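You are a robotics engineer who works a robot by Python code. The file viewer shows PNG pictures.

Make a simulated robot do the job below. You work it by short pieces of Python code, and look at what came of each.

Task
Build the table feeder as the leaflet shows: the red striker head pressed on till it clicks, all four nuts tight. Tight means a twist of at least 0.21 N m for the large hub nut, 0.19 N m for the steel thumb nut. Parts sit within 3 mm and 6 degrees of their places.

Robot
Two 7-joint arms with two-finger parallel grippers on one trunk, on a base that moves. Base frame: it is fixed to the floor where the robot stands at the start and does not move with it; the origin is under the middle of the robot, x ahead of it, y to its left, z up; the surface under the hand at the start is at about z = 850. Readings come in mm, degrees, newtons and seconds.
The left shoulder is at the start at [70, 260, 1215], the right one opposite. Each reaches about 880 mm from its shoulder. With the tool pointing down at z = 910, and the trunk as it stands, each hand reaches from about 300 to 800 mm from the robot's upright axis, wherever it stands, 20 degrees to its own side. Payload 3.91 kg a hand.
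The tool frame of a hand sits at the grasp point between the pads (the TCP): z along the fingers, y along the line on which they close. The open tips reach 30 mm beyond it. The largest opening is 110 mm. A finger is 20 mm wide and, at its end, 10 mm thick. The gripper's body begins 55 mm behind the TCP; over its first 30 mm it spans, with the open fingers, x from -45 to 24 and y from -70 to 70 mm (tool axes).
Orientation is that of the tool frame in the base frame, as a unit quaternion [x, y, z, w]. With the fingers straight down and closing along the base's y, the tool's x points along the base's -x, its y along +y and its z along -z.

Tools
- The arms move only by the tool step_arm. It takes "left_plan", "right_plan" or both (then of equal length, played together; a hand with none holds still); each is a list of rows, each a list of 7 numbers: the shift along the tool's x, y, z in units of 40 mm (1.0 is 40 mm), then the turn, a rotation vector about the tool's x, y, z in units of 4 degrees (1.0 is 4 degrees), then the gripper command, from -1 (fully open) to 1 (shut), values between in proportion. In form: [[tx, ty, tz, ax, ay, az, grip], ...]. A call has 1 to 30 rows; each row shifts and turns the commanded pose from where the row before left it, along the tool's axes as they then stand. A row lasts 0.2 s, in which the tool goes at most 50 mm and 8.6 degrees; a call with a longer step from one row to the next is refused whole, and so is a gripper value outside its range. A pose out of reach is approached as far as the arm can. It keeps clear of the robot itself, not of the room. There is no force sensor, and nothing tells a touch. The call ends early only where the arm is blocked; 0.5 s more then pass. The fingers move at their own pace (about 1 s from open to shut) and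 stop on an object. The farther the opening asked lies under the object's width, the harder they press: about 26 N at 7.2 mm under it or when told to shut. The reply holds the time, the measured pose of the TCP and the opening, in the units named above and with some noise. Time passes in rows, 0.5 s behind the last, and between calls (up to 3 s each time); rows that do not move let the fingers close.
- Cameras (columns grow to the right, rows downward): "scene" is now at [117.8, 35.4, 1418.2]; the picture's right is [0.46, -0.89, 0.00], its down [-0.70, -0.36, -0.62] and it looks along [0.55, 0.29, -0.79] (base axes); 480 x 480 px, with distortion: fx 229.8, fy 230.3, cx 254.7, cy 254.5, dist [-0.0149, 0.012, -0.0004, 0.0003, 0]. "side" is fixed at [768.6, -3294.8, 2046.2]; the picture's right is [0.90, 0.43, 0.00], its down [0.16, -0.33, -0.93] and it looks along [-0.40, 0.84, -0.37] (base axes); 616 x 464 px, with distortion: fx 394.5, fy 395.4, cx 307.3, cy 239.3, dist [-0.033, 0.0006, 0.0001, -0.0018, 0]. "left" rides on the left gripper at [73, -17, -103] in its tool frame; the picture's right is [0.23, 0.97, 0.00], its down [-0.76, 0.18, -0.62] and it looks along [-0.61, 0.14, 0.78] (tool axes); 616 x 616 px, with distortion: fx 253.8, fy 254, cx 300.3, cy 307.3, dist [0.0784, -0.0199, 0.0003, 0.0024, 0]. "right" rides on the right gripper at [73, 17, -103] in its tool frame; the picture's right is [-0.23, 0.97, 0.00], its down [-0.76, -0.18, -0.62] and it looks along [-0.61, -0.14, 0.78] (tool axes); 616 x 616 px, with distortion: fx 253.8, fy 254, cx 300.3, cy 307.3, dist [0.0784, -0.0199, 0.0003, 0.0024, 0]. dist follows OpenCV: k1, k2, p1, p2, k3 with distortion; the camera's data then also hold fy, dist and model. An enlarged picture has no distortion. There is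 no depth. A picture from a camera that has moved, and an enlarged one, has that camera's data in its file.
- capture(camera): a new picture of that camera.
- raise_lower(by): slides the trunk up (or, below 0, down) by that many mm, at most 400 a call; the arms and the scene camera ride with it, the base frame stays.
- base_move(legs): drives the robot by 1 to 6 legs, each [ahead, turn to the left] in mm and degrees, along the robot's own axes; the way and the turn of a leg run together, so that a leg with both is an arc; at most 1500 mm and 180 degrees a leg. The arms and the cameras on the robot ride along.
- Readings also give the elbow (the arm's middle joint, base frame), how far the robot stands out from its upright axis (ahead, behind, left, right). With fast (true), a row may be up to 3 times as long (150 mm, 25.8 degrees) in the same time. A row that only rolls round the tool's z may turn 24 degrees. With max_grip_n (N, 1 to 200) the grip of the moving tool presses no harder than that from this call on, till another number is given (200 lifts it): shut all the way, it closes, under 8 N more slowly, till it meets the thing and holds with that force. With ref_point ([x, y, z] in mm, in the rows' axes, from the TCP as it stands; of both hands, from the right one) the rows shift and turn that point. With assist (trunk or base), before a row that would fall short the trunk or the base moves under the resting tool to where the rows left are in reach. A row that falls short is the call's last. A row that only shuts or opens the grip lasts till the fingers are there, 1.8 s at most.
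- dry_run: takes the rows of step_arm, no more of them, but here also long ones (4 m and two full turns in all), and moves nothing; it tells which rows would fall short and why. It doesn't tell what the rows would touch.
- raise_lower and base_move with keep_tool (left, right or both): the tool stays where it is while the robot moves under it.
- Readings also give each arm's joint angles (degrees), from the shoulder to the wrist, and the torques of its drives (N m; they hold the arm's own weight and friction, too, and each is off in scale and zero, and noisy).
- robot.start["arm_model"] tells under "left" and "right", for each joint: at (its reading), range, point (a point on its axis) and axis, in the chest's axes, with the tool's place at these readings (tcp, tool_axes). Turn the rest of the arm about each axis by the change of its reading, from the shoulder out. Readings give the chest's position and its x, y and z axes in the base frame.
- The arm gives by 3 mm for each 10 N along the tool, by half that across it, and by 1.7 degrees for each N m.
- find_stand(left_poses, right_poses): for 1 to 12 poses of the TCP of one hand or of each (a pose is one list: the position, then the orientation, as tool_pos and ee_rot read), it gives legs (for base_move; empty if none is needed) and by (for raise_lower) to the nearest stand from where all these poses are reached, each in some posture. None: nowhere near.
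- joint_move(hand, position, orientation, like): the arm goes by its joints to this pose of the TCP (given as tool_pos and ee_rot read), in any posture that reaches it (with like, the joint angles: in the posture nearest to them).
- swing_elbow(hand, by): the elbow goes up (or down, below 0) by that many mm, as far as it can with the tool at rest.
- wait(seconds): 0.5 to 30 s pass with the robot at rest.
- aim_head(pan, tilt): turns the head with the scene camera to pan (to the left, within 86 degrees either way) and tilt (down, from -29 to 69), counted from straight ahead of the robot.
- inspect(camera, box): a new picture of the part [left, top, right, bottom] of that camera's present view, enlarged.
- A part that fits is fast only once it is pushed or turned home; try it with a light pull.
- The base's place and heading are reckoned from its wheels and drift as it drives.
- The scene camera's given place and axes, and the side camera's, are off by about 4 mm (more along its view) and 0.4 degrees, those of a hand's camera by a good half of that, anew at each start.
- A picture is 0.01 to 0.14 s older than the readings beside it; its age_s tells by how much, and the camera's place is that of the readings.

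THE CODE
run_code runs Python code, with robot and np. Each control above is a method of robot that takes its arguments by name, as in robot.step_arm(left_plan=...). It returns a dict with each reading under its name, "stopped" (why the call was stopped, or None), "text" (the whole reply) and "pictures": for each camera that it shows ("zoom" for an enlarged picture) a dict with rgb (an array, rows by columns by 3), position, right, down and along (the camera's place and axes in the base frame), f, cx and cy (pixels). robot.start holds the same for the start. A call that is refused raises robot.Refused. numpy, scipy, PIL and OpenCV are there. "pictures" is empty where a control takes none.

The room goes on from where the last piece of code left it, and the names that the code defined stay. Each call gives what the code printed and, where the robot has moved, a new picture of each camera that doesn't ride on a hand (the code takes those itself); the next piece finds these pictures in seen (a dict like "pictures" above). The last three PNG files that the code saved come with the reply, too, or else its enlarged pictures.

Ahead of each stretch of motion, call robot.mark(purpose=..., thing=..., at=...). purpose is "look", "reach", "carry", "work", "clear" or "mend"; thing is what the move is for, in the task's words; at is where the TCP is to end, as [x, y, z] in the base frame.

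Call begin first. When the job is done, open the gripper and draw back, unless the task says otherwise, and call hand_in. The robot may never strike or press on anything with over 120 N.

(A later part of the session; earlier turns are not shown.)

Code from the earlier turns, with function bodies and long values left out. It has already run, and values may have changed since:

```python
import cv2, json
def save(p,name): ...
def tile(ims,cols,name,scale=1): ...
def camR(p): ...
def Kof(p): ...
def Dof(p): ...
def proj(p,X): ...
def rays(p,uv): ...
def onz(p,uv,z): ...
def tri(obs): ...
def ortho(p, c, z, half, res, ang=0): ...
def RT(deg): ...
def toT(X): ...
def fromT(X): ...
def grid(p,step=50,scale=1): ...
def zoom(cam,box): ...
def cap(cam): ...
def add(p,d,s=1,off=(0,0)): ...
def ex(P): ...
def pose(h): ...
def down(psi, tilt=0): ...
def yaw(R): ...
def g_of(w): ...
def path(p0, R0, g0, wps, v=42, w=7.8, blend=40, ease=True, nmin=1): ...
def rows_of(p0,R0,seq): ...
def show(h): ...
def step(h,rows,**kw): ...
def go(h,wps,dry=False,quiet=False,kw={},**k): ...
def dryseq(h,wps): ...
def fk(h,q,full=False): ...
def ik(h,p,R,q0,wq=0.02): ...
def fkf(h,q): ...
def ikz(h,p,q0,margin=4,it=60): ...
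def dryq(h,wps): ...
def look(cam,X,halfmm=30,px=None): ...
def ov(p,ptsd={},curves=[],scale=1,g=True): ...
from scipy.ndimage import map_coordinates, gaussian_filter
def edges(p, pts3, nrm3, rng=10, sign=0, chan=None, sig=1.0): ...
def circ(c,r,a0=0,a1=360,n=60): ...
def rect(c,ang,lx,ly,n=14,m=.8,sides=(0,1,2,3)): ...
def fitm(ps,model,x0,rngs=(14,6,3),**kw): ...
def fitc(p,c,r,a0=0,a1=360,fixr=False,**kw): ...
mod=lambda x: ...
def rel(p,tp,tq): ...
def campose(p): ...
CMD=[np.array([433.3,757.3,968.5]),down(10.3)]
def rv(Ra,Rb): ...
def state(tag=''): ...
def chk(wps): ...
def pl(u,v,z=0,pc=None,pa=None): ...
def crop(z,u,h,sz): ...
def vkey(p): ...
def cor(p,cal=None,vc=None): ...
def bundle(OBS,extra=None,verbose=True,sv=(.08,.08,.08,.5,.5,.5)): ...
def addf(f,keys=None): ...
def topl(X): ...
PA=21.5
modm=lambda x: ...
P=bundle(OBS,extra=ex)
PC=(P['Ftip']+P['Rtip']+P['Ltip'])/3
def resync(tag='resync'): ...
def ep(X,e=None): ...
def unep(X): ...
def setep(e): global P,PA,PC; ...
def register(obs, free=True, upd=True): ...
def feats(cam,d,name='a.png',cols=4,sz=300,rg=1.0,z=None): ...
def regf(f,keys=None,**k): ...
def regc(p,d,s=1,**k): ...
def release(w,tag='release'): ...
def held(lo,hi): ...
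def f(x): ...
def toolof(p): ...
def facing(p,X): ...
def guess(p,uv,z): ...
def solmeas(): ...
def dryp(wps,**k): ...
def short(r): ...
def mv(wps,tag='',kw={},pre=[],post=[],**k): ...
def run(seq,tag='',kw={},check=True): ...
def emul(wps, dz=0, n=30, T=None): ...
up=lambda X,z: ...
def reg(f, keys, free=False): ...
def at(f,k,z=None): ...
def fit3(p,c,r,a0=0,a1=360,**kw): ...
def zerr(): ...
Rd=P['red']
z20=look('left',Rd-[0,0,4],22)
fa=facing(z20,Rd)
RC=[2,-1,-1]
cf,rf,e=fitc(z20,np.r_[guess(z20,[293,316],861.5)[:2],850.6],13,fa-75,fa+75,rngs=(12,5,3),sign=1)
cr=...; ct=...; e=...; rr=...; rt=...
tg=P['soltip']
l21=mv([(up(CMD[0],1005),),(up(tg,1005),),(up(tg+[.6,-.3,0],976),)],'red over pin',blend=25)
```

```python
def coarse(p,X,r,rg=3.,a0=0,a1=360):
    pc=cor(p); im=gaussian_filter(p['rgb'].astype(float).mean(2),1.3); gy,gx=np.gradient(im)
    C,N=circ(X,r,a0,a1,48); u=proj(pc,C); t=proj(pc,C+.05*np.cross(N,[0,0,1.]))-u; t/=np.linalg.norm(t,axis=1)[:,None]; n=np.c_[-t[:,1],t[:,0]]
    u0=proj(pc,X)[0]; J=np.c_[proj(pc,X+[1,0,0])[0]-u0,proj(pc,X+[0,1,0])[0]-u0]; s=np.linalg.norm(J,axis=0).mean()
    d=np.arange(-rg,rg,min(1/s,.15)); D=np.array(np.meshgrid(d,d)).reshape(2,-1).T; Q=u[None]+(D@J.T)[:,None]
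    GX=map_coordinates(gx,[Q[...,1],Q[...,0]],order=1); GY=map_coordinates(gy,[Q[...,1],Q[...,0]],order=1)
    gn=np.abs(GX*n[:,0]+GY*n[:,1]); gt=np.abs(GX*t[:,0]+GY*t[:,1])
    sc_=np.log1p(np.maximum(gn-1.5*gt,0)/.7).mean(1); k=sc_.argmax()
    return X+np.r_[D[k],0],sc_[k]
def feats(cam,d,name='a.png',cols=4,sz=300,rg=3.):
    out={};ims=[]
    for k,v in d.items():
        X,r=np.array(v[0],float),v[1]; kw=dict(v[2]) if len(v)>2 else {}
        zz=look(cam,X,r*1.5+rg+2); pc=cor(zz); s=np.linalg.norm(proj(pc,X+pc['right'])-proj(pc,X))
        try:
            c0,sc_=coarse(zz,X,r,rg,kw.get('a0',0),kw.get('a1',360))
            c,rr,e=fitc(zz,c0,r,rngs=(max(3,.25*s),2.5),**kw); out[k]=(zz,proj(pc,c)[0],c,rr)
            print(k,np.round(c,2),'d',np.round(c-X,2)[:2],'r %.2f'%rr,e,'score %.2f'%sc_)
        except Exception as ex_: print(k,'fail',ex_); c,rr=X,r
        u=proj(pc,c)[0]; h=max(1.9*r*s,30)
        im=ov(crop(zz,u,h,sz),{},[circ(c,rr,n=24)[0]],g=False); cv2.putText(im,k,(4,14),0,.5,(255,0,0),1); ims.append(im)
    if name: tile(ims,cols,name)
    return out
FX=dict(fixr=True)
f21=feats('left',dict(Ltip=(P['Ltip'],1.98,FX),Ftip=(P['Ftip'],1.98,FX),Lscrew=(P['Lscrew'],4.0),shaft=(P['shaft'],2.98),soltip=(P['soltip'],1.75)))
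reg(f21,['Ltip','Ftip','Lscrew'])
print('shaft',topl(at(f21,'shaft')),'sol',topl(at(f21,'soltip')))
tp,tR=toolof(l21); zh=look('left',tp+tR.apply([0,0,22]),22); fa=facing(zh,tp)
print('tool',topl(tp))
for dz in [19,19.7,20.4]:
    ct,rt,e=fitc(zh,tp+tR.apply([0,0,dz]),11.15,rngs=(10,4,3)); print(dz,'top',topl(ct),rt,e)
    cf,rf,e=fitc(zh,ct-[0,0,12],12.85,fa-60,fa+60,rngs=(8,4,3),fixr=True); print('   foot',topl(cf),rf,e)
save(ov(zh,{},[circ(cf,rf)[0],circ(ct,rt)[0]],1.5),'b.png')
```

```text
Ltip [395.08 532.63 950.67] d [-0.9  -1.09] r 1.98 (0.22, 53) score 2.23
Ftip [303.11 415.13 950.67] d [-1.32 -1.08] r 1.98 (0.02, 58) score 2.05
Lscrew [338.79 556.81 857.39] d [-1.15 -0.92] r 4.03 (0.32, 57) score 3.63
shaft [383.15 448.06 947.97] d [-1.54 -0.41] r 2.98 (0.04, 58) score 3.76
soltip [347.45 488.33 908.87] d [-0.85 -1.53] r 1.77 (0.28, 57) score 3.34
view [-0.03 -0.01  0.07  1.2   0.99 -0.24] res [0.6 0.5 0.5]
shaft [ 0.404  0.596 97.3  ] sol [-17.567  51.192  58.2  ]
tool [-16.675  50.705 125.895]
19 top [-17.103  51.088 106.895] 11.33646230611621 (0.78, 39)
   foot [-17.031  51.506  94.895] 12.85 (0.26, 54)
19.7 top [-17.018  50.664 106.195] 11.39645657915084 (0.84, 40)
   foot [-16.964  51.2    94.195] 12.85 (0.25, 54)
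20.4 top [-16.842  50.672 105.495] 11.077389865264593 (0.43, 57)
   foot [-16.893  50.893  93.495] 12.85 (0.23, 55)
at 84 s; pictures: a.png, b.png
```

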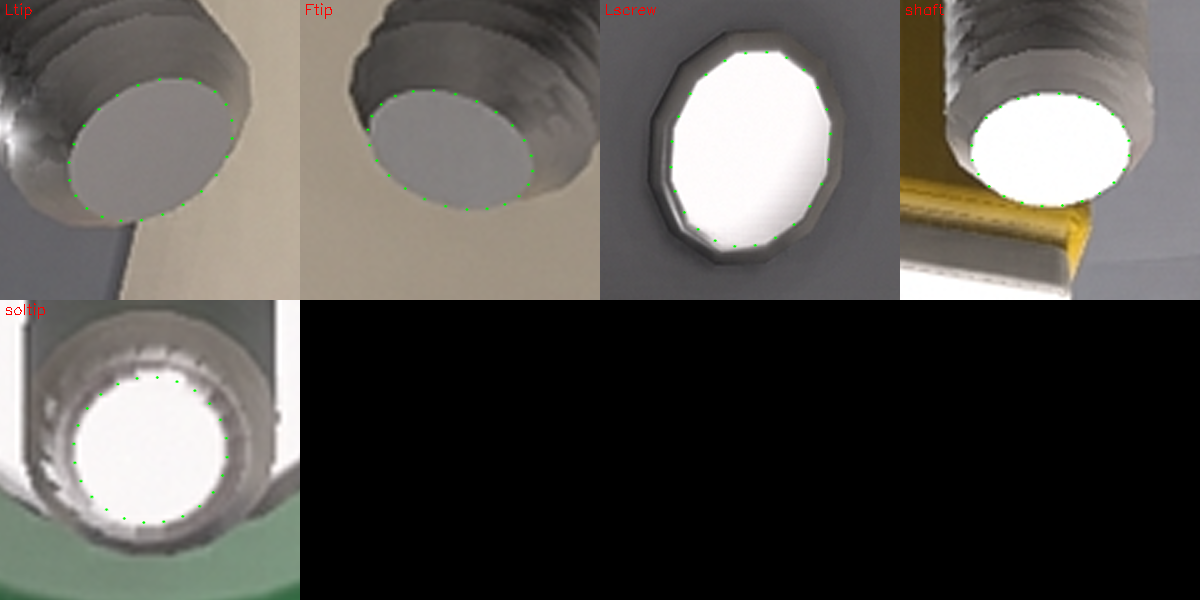

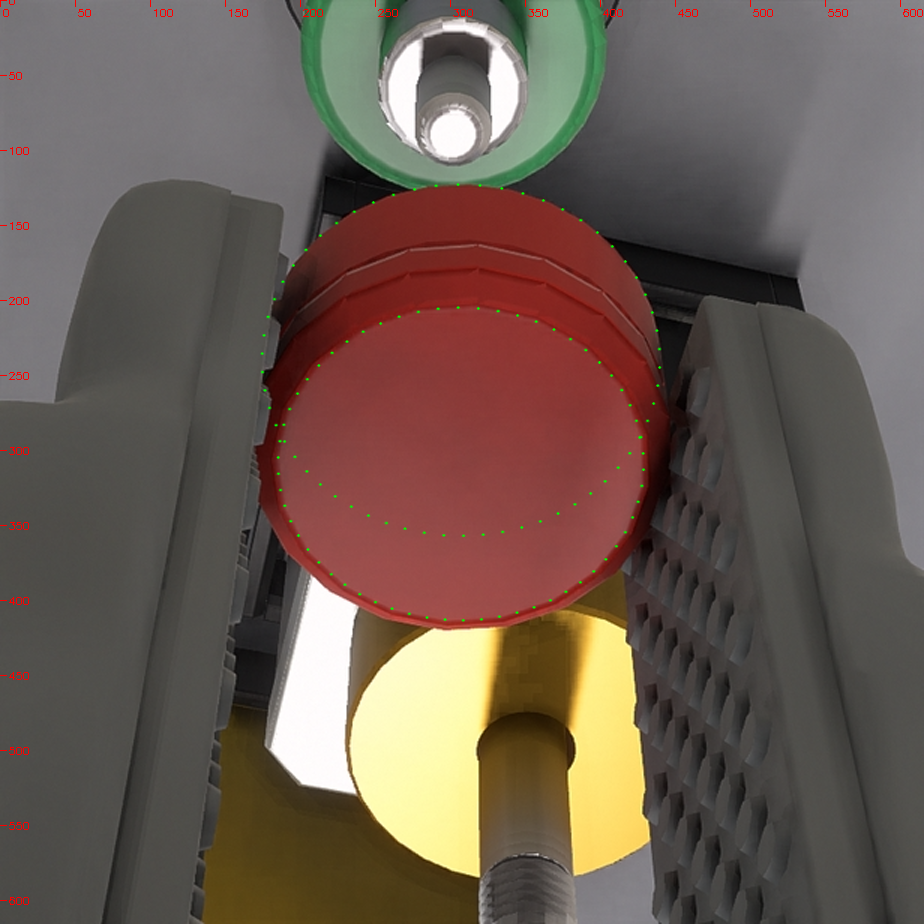

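```python
t0=CMD[0]+RT(PA)@np.array([-.7,.8,0])
seq=path(CMD[0],CMD[1],1,[(t0-[0,0,14],),(t0-[0,0,30],)],v=15,blend=4,ease=False)+[(t0-[0,0,z],CMD[1],1) for z in (34,37,39.5)]
l22=run(seq,'red started'); print('zerr',zerr())
def redmeas():
    f=feats('left',dict(Ltip=(P['Ltip'],1.98,FX),Lscrew=(P['Lscrew'],4.0)),name='a.png')
    reg(f,['Ltip','Lscrew']); p=f['Ltip'][0]; tp,tR=toolof(p); zh=look('left',tp+tR.apply([0,0,24]),26); fa=facing(zh,tp)
    c0,_=coarse(zh,tp+tR.apply([0,0,20.3]),11.1,2.5)
    ct,rt,e=fitc(zh,c0,11.1,rngs=(4,3)); print('tool',topl(tp),'top',topl(ct),rt,e,'in tool',tR.inv().apply(ct-tp))
    save(ov(zh,{},[circ(ct,rt)[0]],1.5),'b.png'); return zh
zr1=redmeas()
```

```text
red started t 85.7 cmd [347.9 490.  936.5] 112.0 | read-cmd [-0.6  0.1  6.1] [-0.07 -0.51  0.27] | cam-cmd [-2.7  0.   6.2] [-0.06 -0.51  0.21] | w 25.1 
    q [30.4, 125.3, -104.0, 112.0, -18.7, 9.0, 64.1] tq [-3.68, 12.57, 1.9, -0.08, -0.01, 0.12, -0.07] chest z 1256.2
zerr 6.128054367864252
Ltip [393.98 534.11 950.67] d [-2.   0.4] r 1.98 (0.29, 53) score 2.30
Lscrew [338.34 558.13 857.39] d [-1.6  0.4] r 4.01 (0.47, 59) score 3.50
view [-0.03 -0.    0.03  1.55 -0.35  0.48] res [0.2 0.2]
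tool [-19.07   52.156  92.464] top [-19.089  52.202  72.165] 11.070149532297599 (0.36, 57) in tool [ 0.145 -0.174 20.298]
at 86 s; pictures: scene, side, a.png, b.png
```

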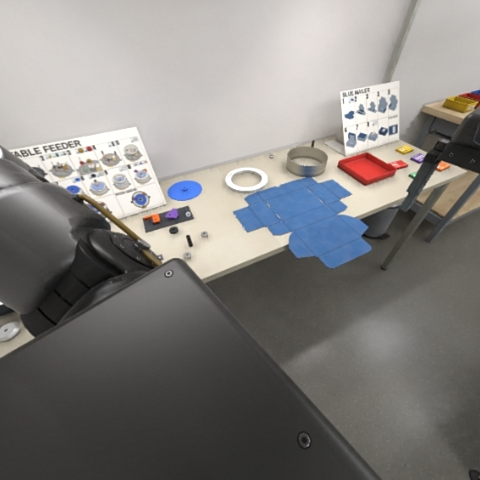

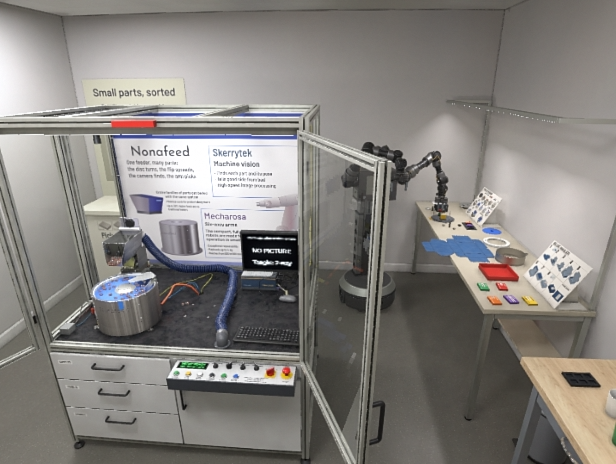

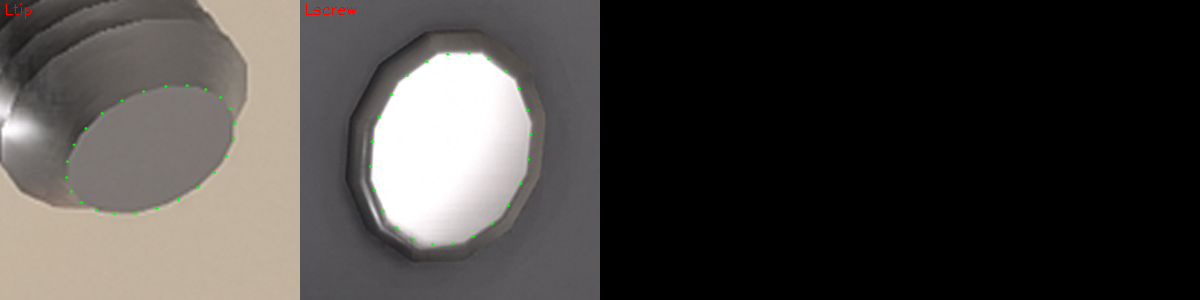

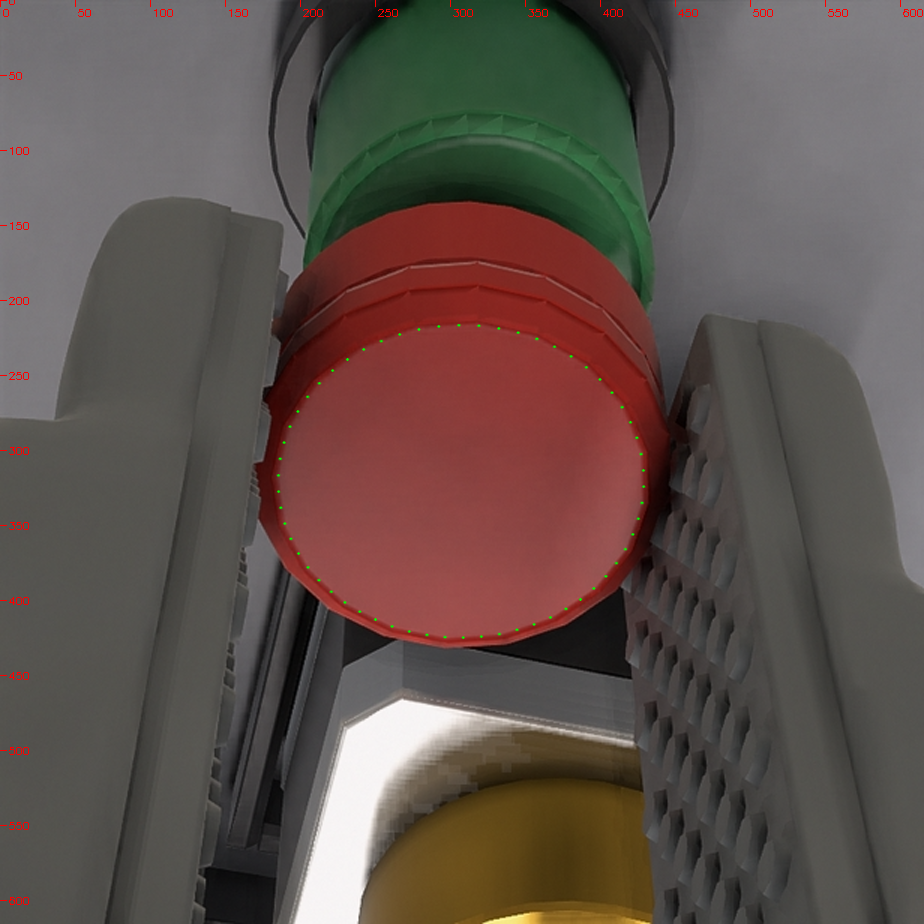

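```python
d0=look('side',pl(-18,52,55),40); dc0=crop(d0,proj(cor(d0),unep(pl(-18,52,50)))[0],45,600)
robot.mark(purpose='mend',thing='red striker head',at=[348,490,944])
t0=CMD[0].copy()
mv([(t0+[0,0,6.5],),(t0+RT(PA)@np.array([.7,-.2,0])+[0,0,8],)],'above pin',v=5,blend=1)
zr2=redmeas()
cg,rg_,e=fitc(zr2,pl(-17.7,51.8,43.5),12.5,facing(zr2,PC)-60,facing(zr2,PC)+60,rngs=(12,5,3),fixr=True); print('solenoid rim',topl(cg),e)
d1=look('side',pl(-18,52,55),40); tile([dc0,crop(d1,proj(cor(d1),unep(pl(-18,52,50)))[0],45,600)],2,'c.png')
```

```text
above pin t 86.8 cmd [348.7 490.1 944.5] 112.0 | read-cmd [-0.6  0.4  0.5] [-0.29 -0.22  0.17] | cam-cmd [-1.   0.3  2.1] [-0.21 -0.25  0.23] | w 25.1 
    q [30.2, 125.7, -103.5, 112.1, -18.9, 9.7, 64.1] tq [-4.56, 17.17, 2.4, -1.5, -0.12, -0.03, -0.12] chest z 1257.0
Ltip [397.59 534.08 950.67] d [1.62 0.36] r 1.98 (0.23, 51) score 2.38
Lscrew [340.62 558.47 857.39] d [0.68 0.74] r 4.05 (0.46, 59) score 3.56
view [-0.03  0.    0.03 -0.4  -0.61 -1.17] res [0.1 0.2]
tool [-18.671  52.075  94.779] top [-18.801  52.106  74.479] 11.070160456317563 (0.45, 57) in tool [ 0.145 -0.178 20.299]
solenoid rim [-17.605  51.684  43.5  ] (0.28, 56)
at 87 s; pictures: scene, side, a.png, b.png, c.png
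```

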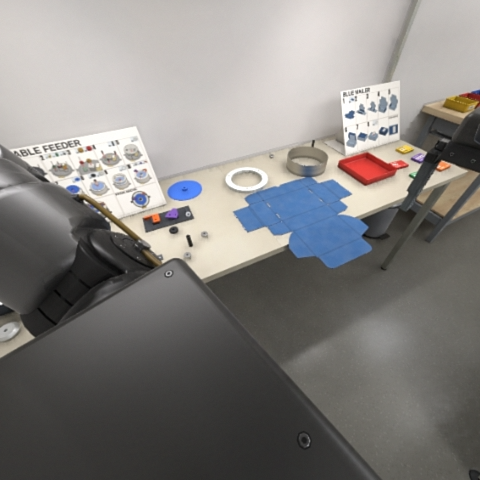

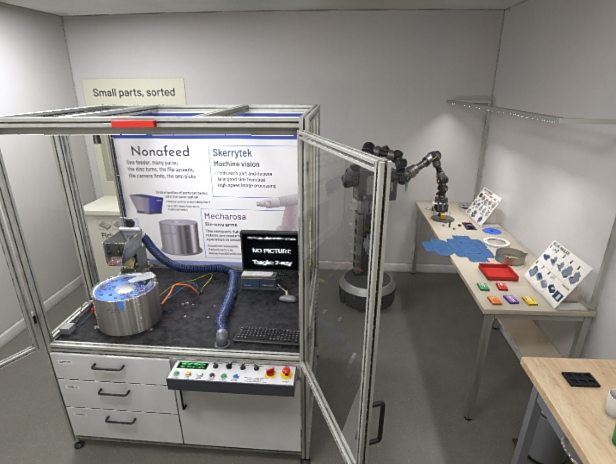

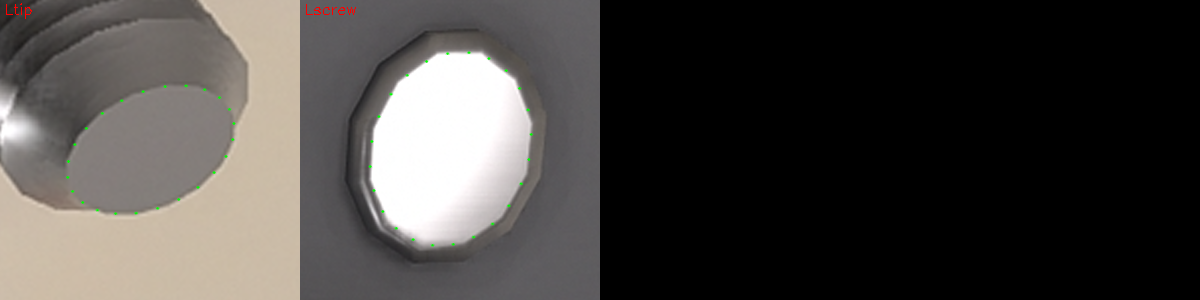

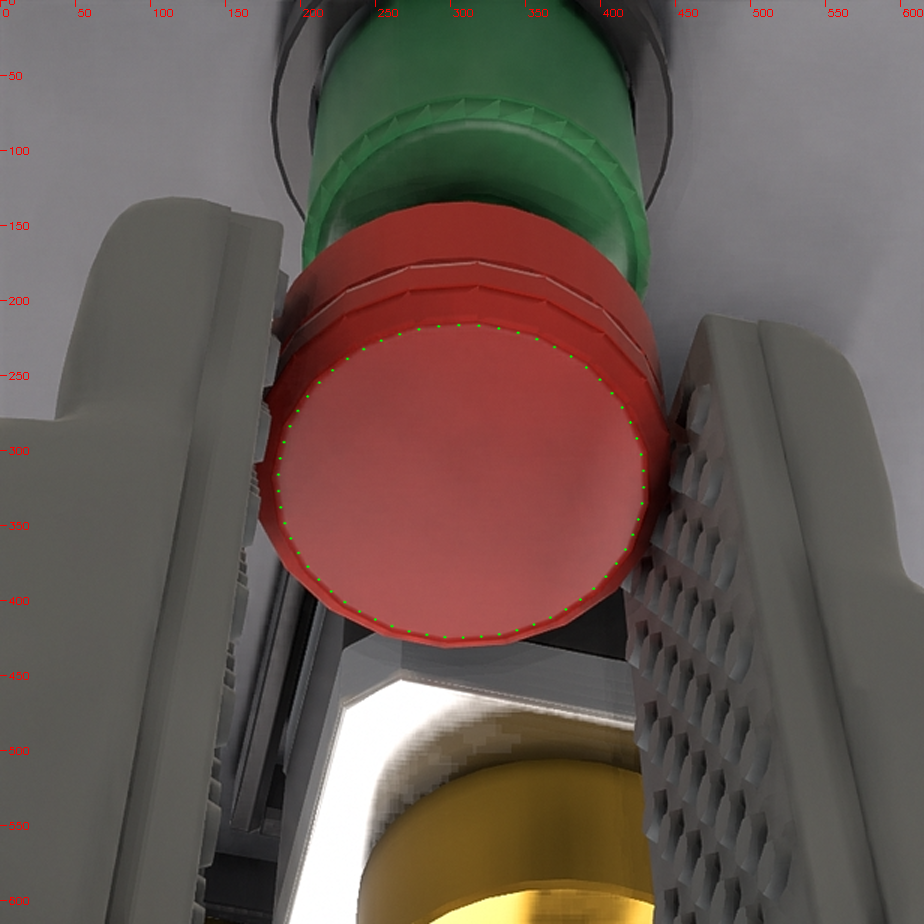

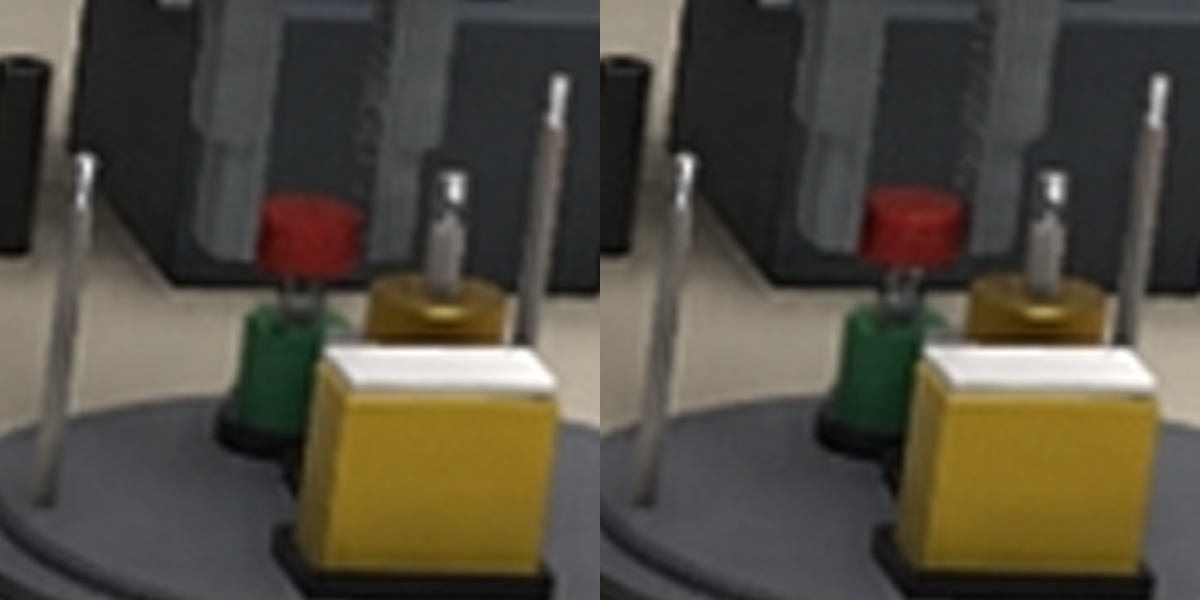

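```python
t0=CMD[0]+RT(PA)@np.array([1.2,-.4,0])
mv([(t0-[0,0,1.2],)],'at pin',v=3)
zr2=redmeas()
cg,rg_,e=fitc(zr2,pl(-17.7,51.8,43.5),12.5,facing(zr2,PC)-60,facing(zr2,PC)+60,rngs=(12,5,3),fixr=True); print('solenoid rim',topl(cg),e)
```

```text
at pin t 87.2 cmd [349.9 490.2 943.3] 112.0 | read-cmd [-1.1  0.3  1. ] [-0.29 -0.22  0.17] | cam-cmd [-2.3 -0.3  1.4] [-0.31 -0.29  0.14] | w 25.1 
    q [30.2, 125.5, -103.5, 111.8, -18.9, 9.7, 64.1] tq [-4.8, 16.8, 2.29, -1.82, -0.16, 0.1, -0.04] chest z 1257.0
Ltip [396.16 533.46 950.67] d [ 0.19 -0.25] r 1.98 (0.02, 53) score 2.31
Lscrew [339.79 557.67 857.39] d [-0.16 -0.06] r 4.03 (0.29, 60) score 3.60
view [-0.03  0.    0.03  0.28  0.14 -0.42] res [0.1 0.2]
tool [-17.949  52.117  93.56 ] top [-18.073  52.114  73.261] 11.074906641008909 (0.44, 56) in tool [ 0.145 -0.173 20.299]
solenoid rim [-17.732  51.71   43.5  ] (0.43, 52)
at 87 s; pictures: scene, side, a.png, b.png
```

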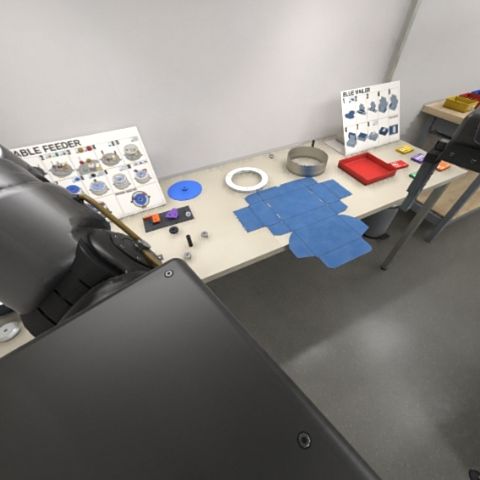

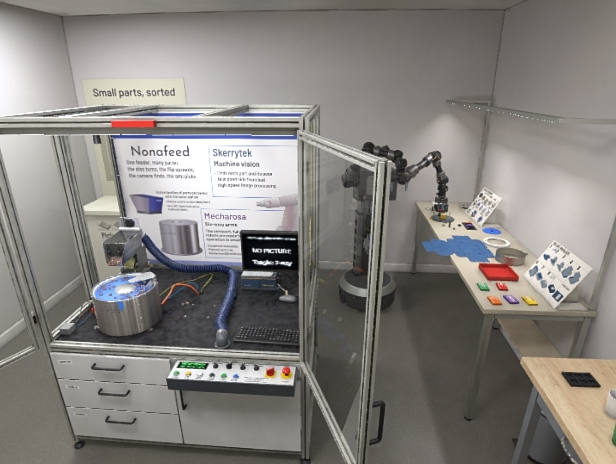

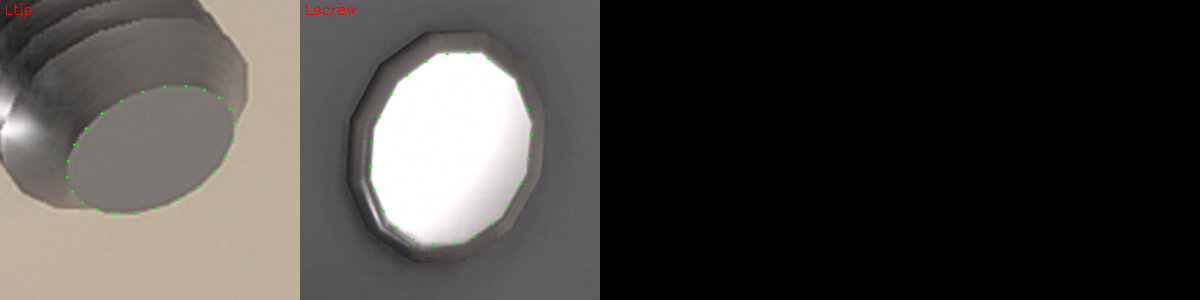

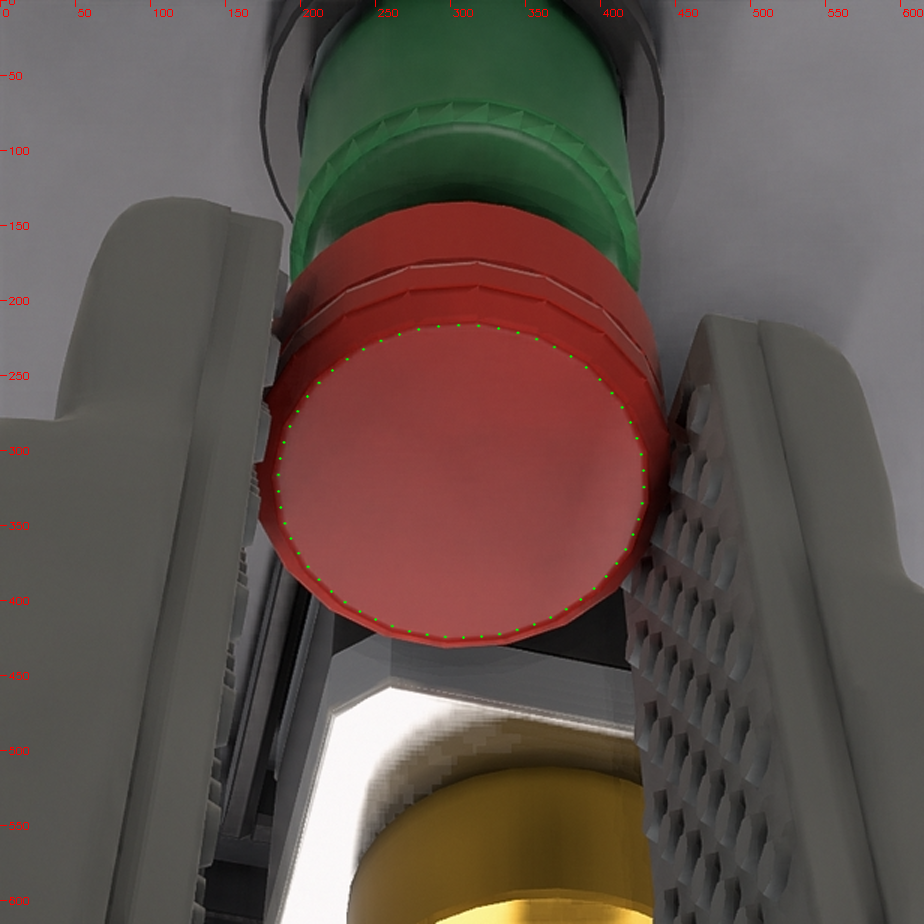

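```python
robot.mark(purpose='work',thing='red striker head',at=[350,490,933])
t0=CMD[0]+RT(PA)@np.array([.25,-.3,0])
mv([(t0-[0,0,6.5],)],'onto pin',v=2.5); print('zerr',zerr())
zr2=redmeas()
```

```text
onto pin t 88.4 cmd [350.3 490.  936.8] 112.0 | read-cmd [-1.4 -0.4  2.3] [-0.29 -0.22  0.17] | cam-cmd [-2.3 -0.6  1.9] [-0.18 -0.13  0.16] | w 25.1 
    q [30.5, 124.7, -104.0, 111.6, -18.7, 9.1, 64.2] tq [-3.94, 17.11, 2.42, -1.25, -0.05, 0.02, -0.03] chest z 1257.0
zerr 2.096246816827488
Ltip [395.44 533.83 950.67] d [-0.54  0.11] r 1.98 (0.01, 53) score 2.39
Lscrew [338.91 558.15 857.39] d [-1.03  0.42] r 4.03 (0.47, 60) score 3.52
view [-0.05 -0.    0.05  1.21 -0.29 -0.56] res [0.2 0.3]
tool [-17.14   50.736  87.463] top [-17.312  50.787  67.163] 11.06196686258581 (0.42, 58) in tool [ 0.145 -0.184 20.299]
at 88 s; pictures: scene, side, a.png, b.png
```

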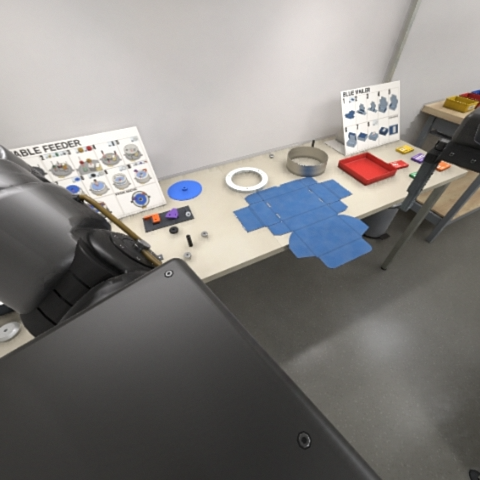

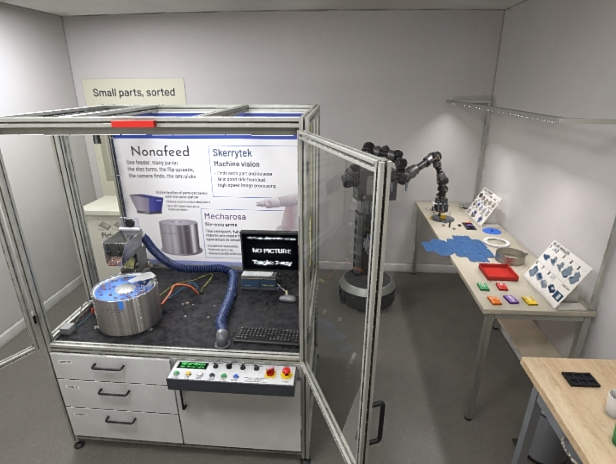

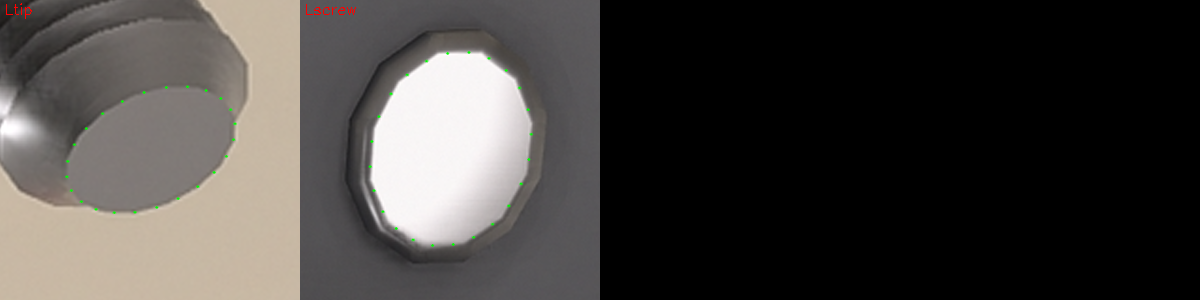

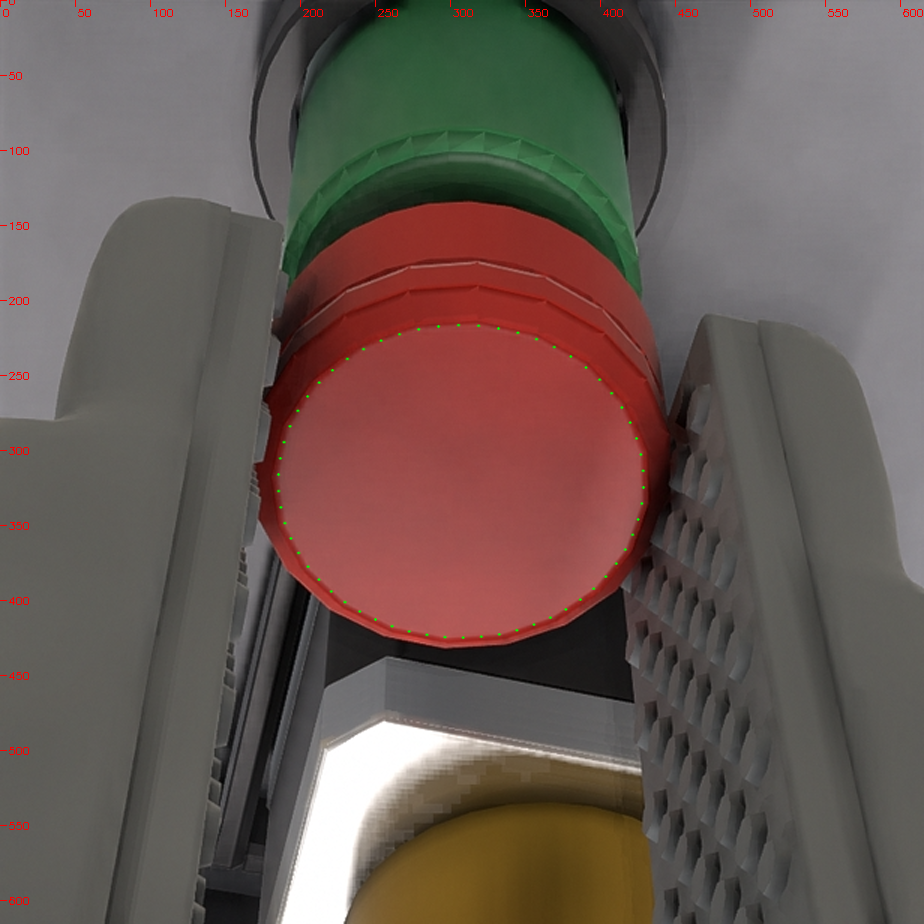

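```python
t0=CMD[0]+RT(PA)@np.array([-.1,.5,0])
mv([(t0-[0,0,10.5],)],'press',v=3); print('zerr',zerr())
zr2=redmeas()
```

```text
press t 89.6 cmd [350.  490.4 926.3] 112.0 | read-cmd [-1.5  0.8 10.2] [-0.16 -0.44  0.33] | cam-cmd [-2.3  0.5  9.6] [-0.15 -0.47  0.21] | w 25.1 
    q [30.9, 124.0, -104.8, 111.0, -18.2, 8.8, 64.1] tq [-2.78, 9.03, 0.27, 0.01, -0.19, 0.11, -0.08] chest z 1256.6
zerr 9.911841504835934
Ltip [395.81 534.96 950.67] d [-0.16  1.25] r 1.98 (0.22, 52) score 2.31
Lscrew [339.59 559.05 857.39] d [-0.36  1.32] r 4.02 (0.47, 60) score 3.48
view [-0.01 -0.   -0.    0.39 -1.29 -0.2 ] res [0.  0.1]
tool [-17.89   51.676  85.053] top [-17.926  51.694  64.753] 11.073227147510623 (0.29, 57) in tool [ 0.135 -0.172 20.298]
at 90 s; pictures: scene, side, a.png, b.png
```

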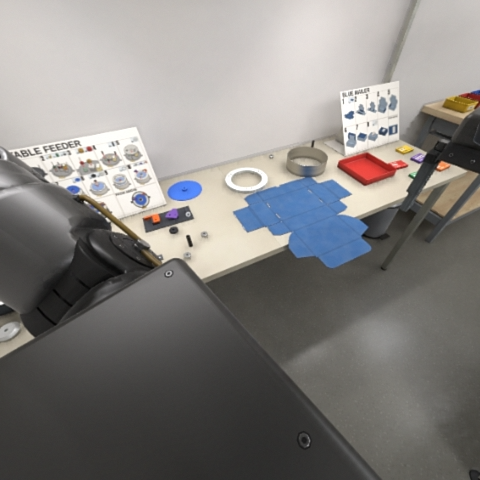

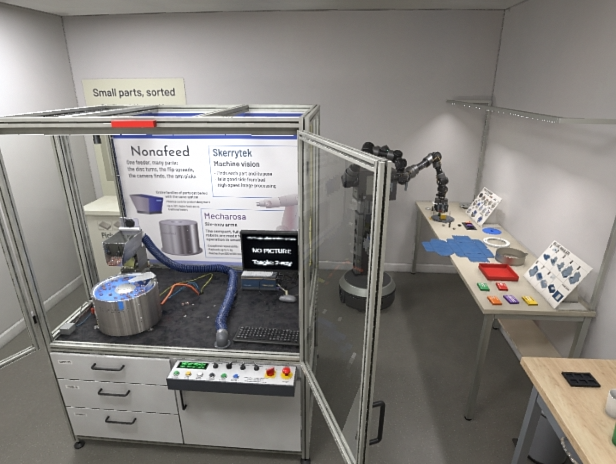

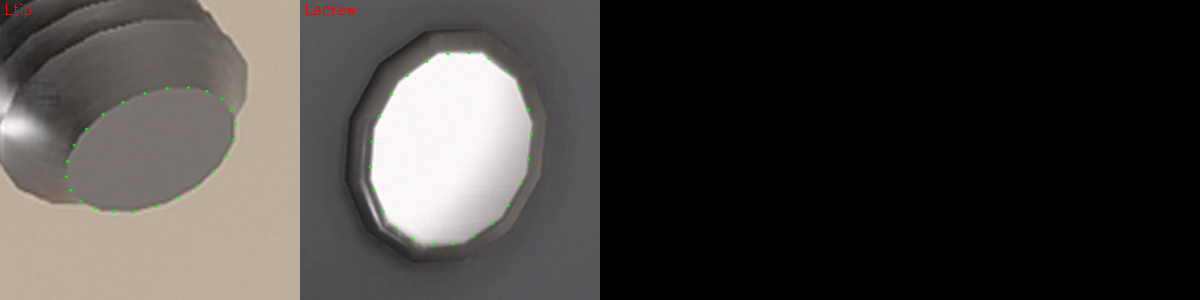

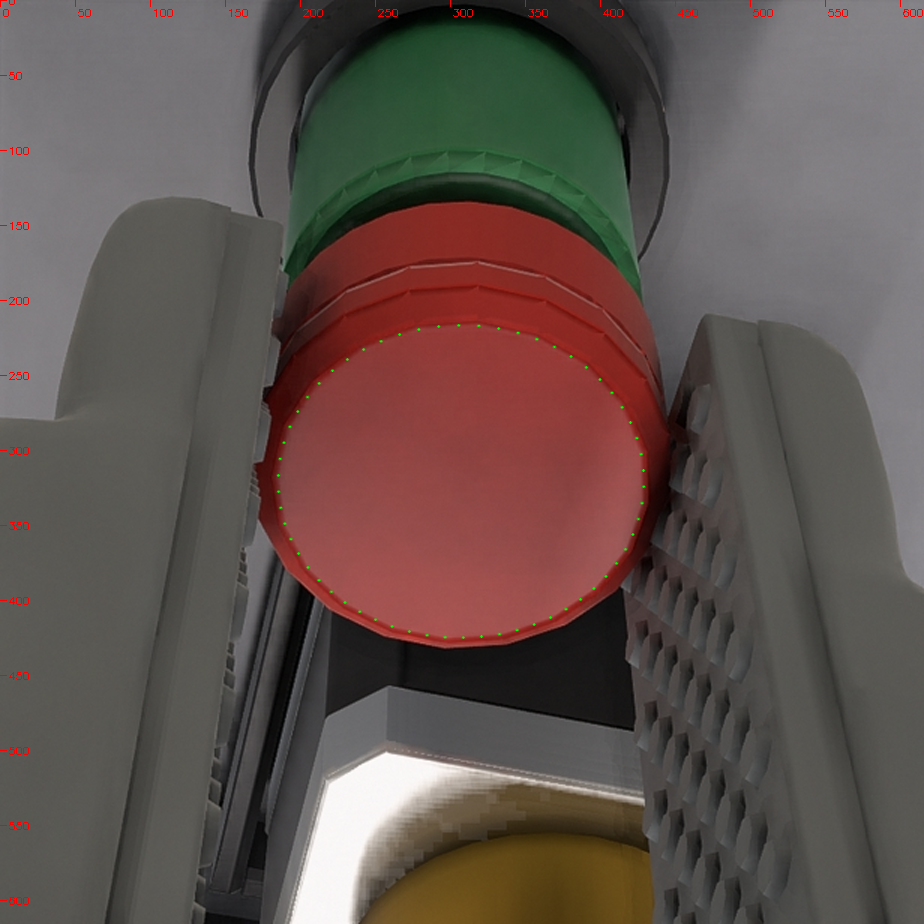

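```python
mv([(CMD[0]-[0,0,4],)],'press more',v=2.5); print('zerr',zerr())
zr3=redmeas()
def solrim(z):
    c0,_=coarse(z,pl(-17.8,51.8,43.5),12.5,2.5,facing(z,PC)-60,facing(z,PC)+60)
    cg,_,e=fitc(z,c0,12.5,facing(z,PC)-60,facing(z,PC)+60,rngs=(4,3),fixr=True); print('solenoid rim',topl(cg),e)
solrim(zr2); solrim(zr3)
```

```text
press more t 90.5 cmd [350.  490.4 922.3] 112.0 | read-cmd [-0.8  0.6 10.6] [-0.16 -0.44  0.33] | cam-cmd [-1.7 -0.2 10.6] [-0.06 -0.58  0.39] | w 25.5 
    q [31.1, 123.6, -105.3, 110.8, -17.9, 8.5, 64.1] tq [-3.43, 9.37, -0.24, 0.68, -0.37, 0.1, -0.13] chest z 1256.5
zerr 10.607726265537394
Ltip [396.7  534.1  950.67] d [0.73 0.39] r 1.98 (0.23, 52) score 2.28
Lscrew [340.21 558.23 857.39] d [0.27 0.5 ] r 4.03 (0.48, 60) score 3.54
view [-0.   -0.   -0.   -0.18 -0.48 -0.48] res [0. 0.]
tool [-17.835  51.768  81.765] top [-17.338  49.815  61.466] 11.392266291608465 (0.39, 58) in tool [-1.855  0.304 20.312]
solenoid rim [-17.494  49.997  43.5  ] (0.6, 46)
solenoid rim [-17.373  50.068  43.5  ] (0.57, 47)
at 91 s; pictures: scene, side, a.png, b.png
```

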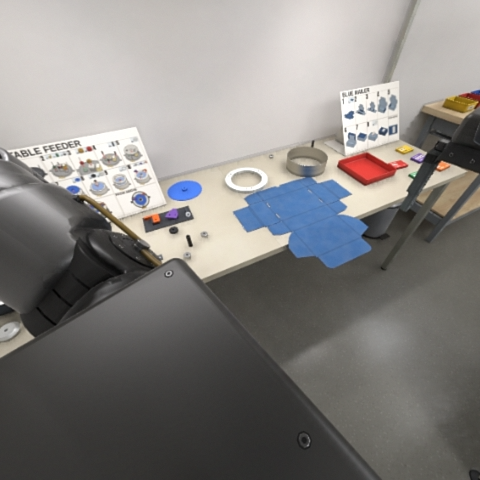

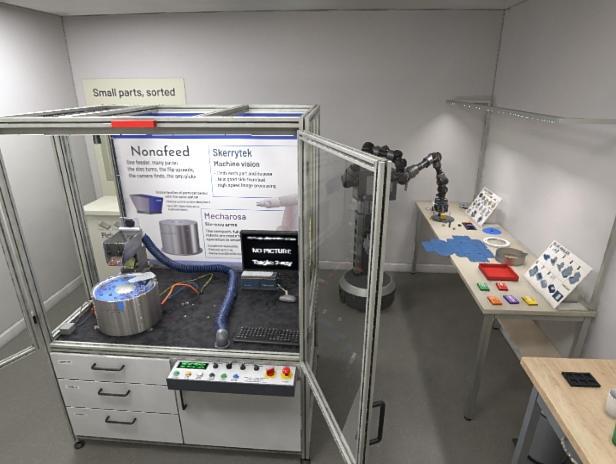

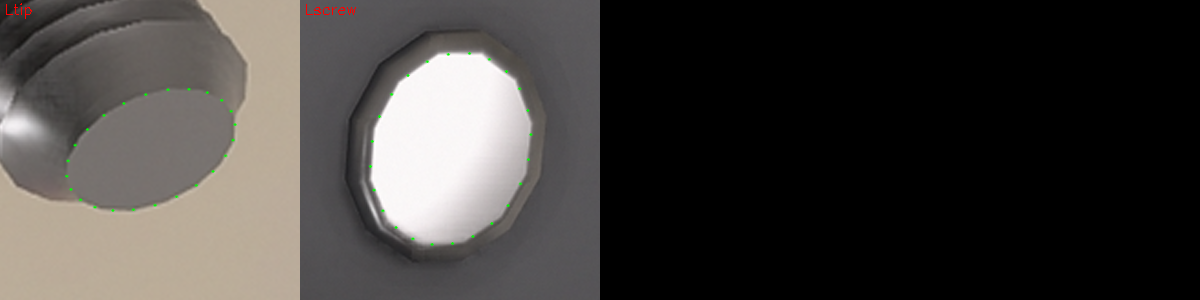

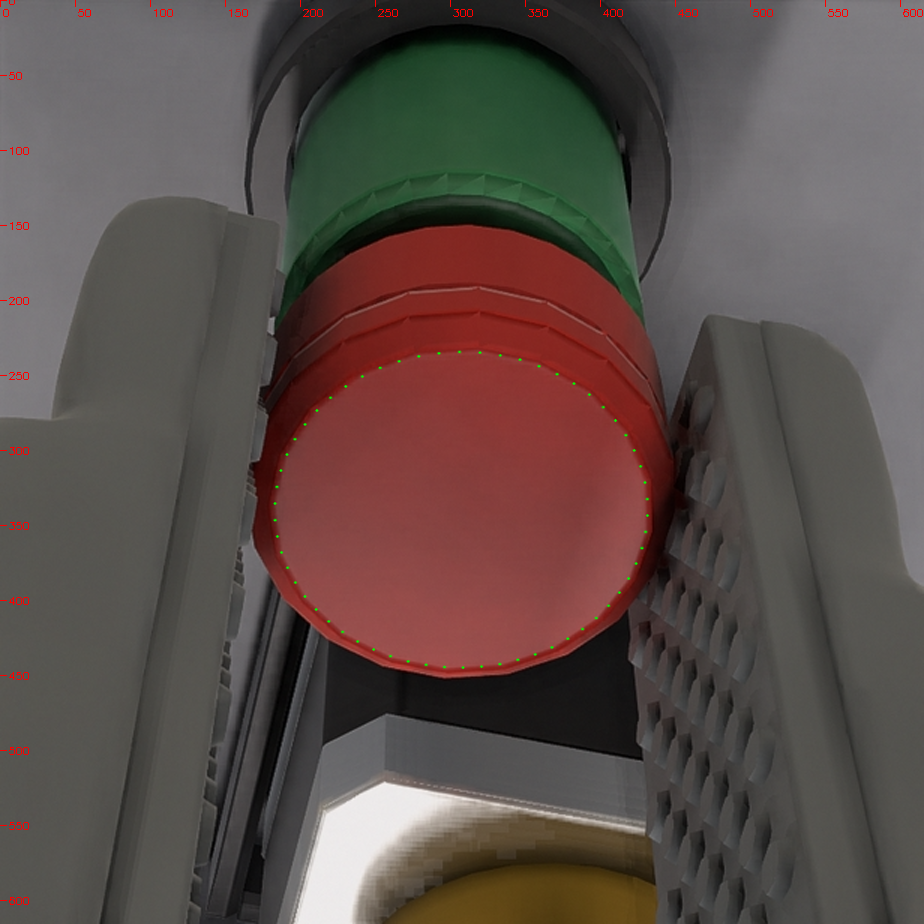

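```python
zpress=CMD[0][2]
mv([(CMD[0]+[0,0,12.6],)],'light pull',v=4); print('zerr',zerr())
zr4=redmeas()
tp,tR=toolof(zr4); za=look('left',tp+tR.apply([0,0,40]),22)
d1=look('side',pl(-18,52,55),40); tile([zr3,zr4,za,crop(d1,proj(cor(d1),unep(pl(-18,52,50)))[0],45,600)],2,'c.png')
```

```text
light pull t 91.8 cmd [350.  490.4 934.9] 112.0 | read-cmd [-0.5  0.1  0. ] [-0.16 -0.03  0.17] | cam-cmd [-1.5 -0.3 -0.6] [-0.12 -0.12  0.15] | w 25.2 
    q [30.6, 124.2, -104.4, 111.1, -18.4, 9.1, 64.1] tq [-3.5, 17.35, 2.65, -1.42, 0.09, -0.04, -0.09] chest z 1257.3
zerr -0.2862925598409447
Ltip [394.41 533.78 950.67] d [-1.56  0.06] r 1.98 (0.5, 51) score 2.20
Lscrew [339.5  557.8  857.39] d [-0.45  0.07] r 3.99 (0.45, 60) score 3.58
view [-0.07  0.02  0.11  0.42  0.04  1.2 ] res [0.4 0.5]
tool [-16.955  51.759  84.854] top [-16.637  49.754  64.554] 11.399169588326412 (0.45, 58) in tool [-1.927  0.303 20.308]
at 92 s; pictures: scene, side, a.png, b.png, c.png
```

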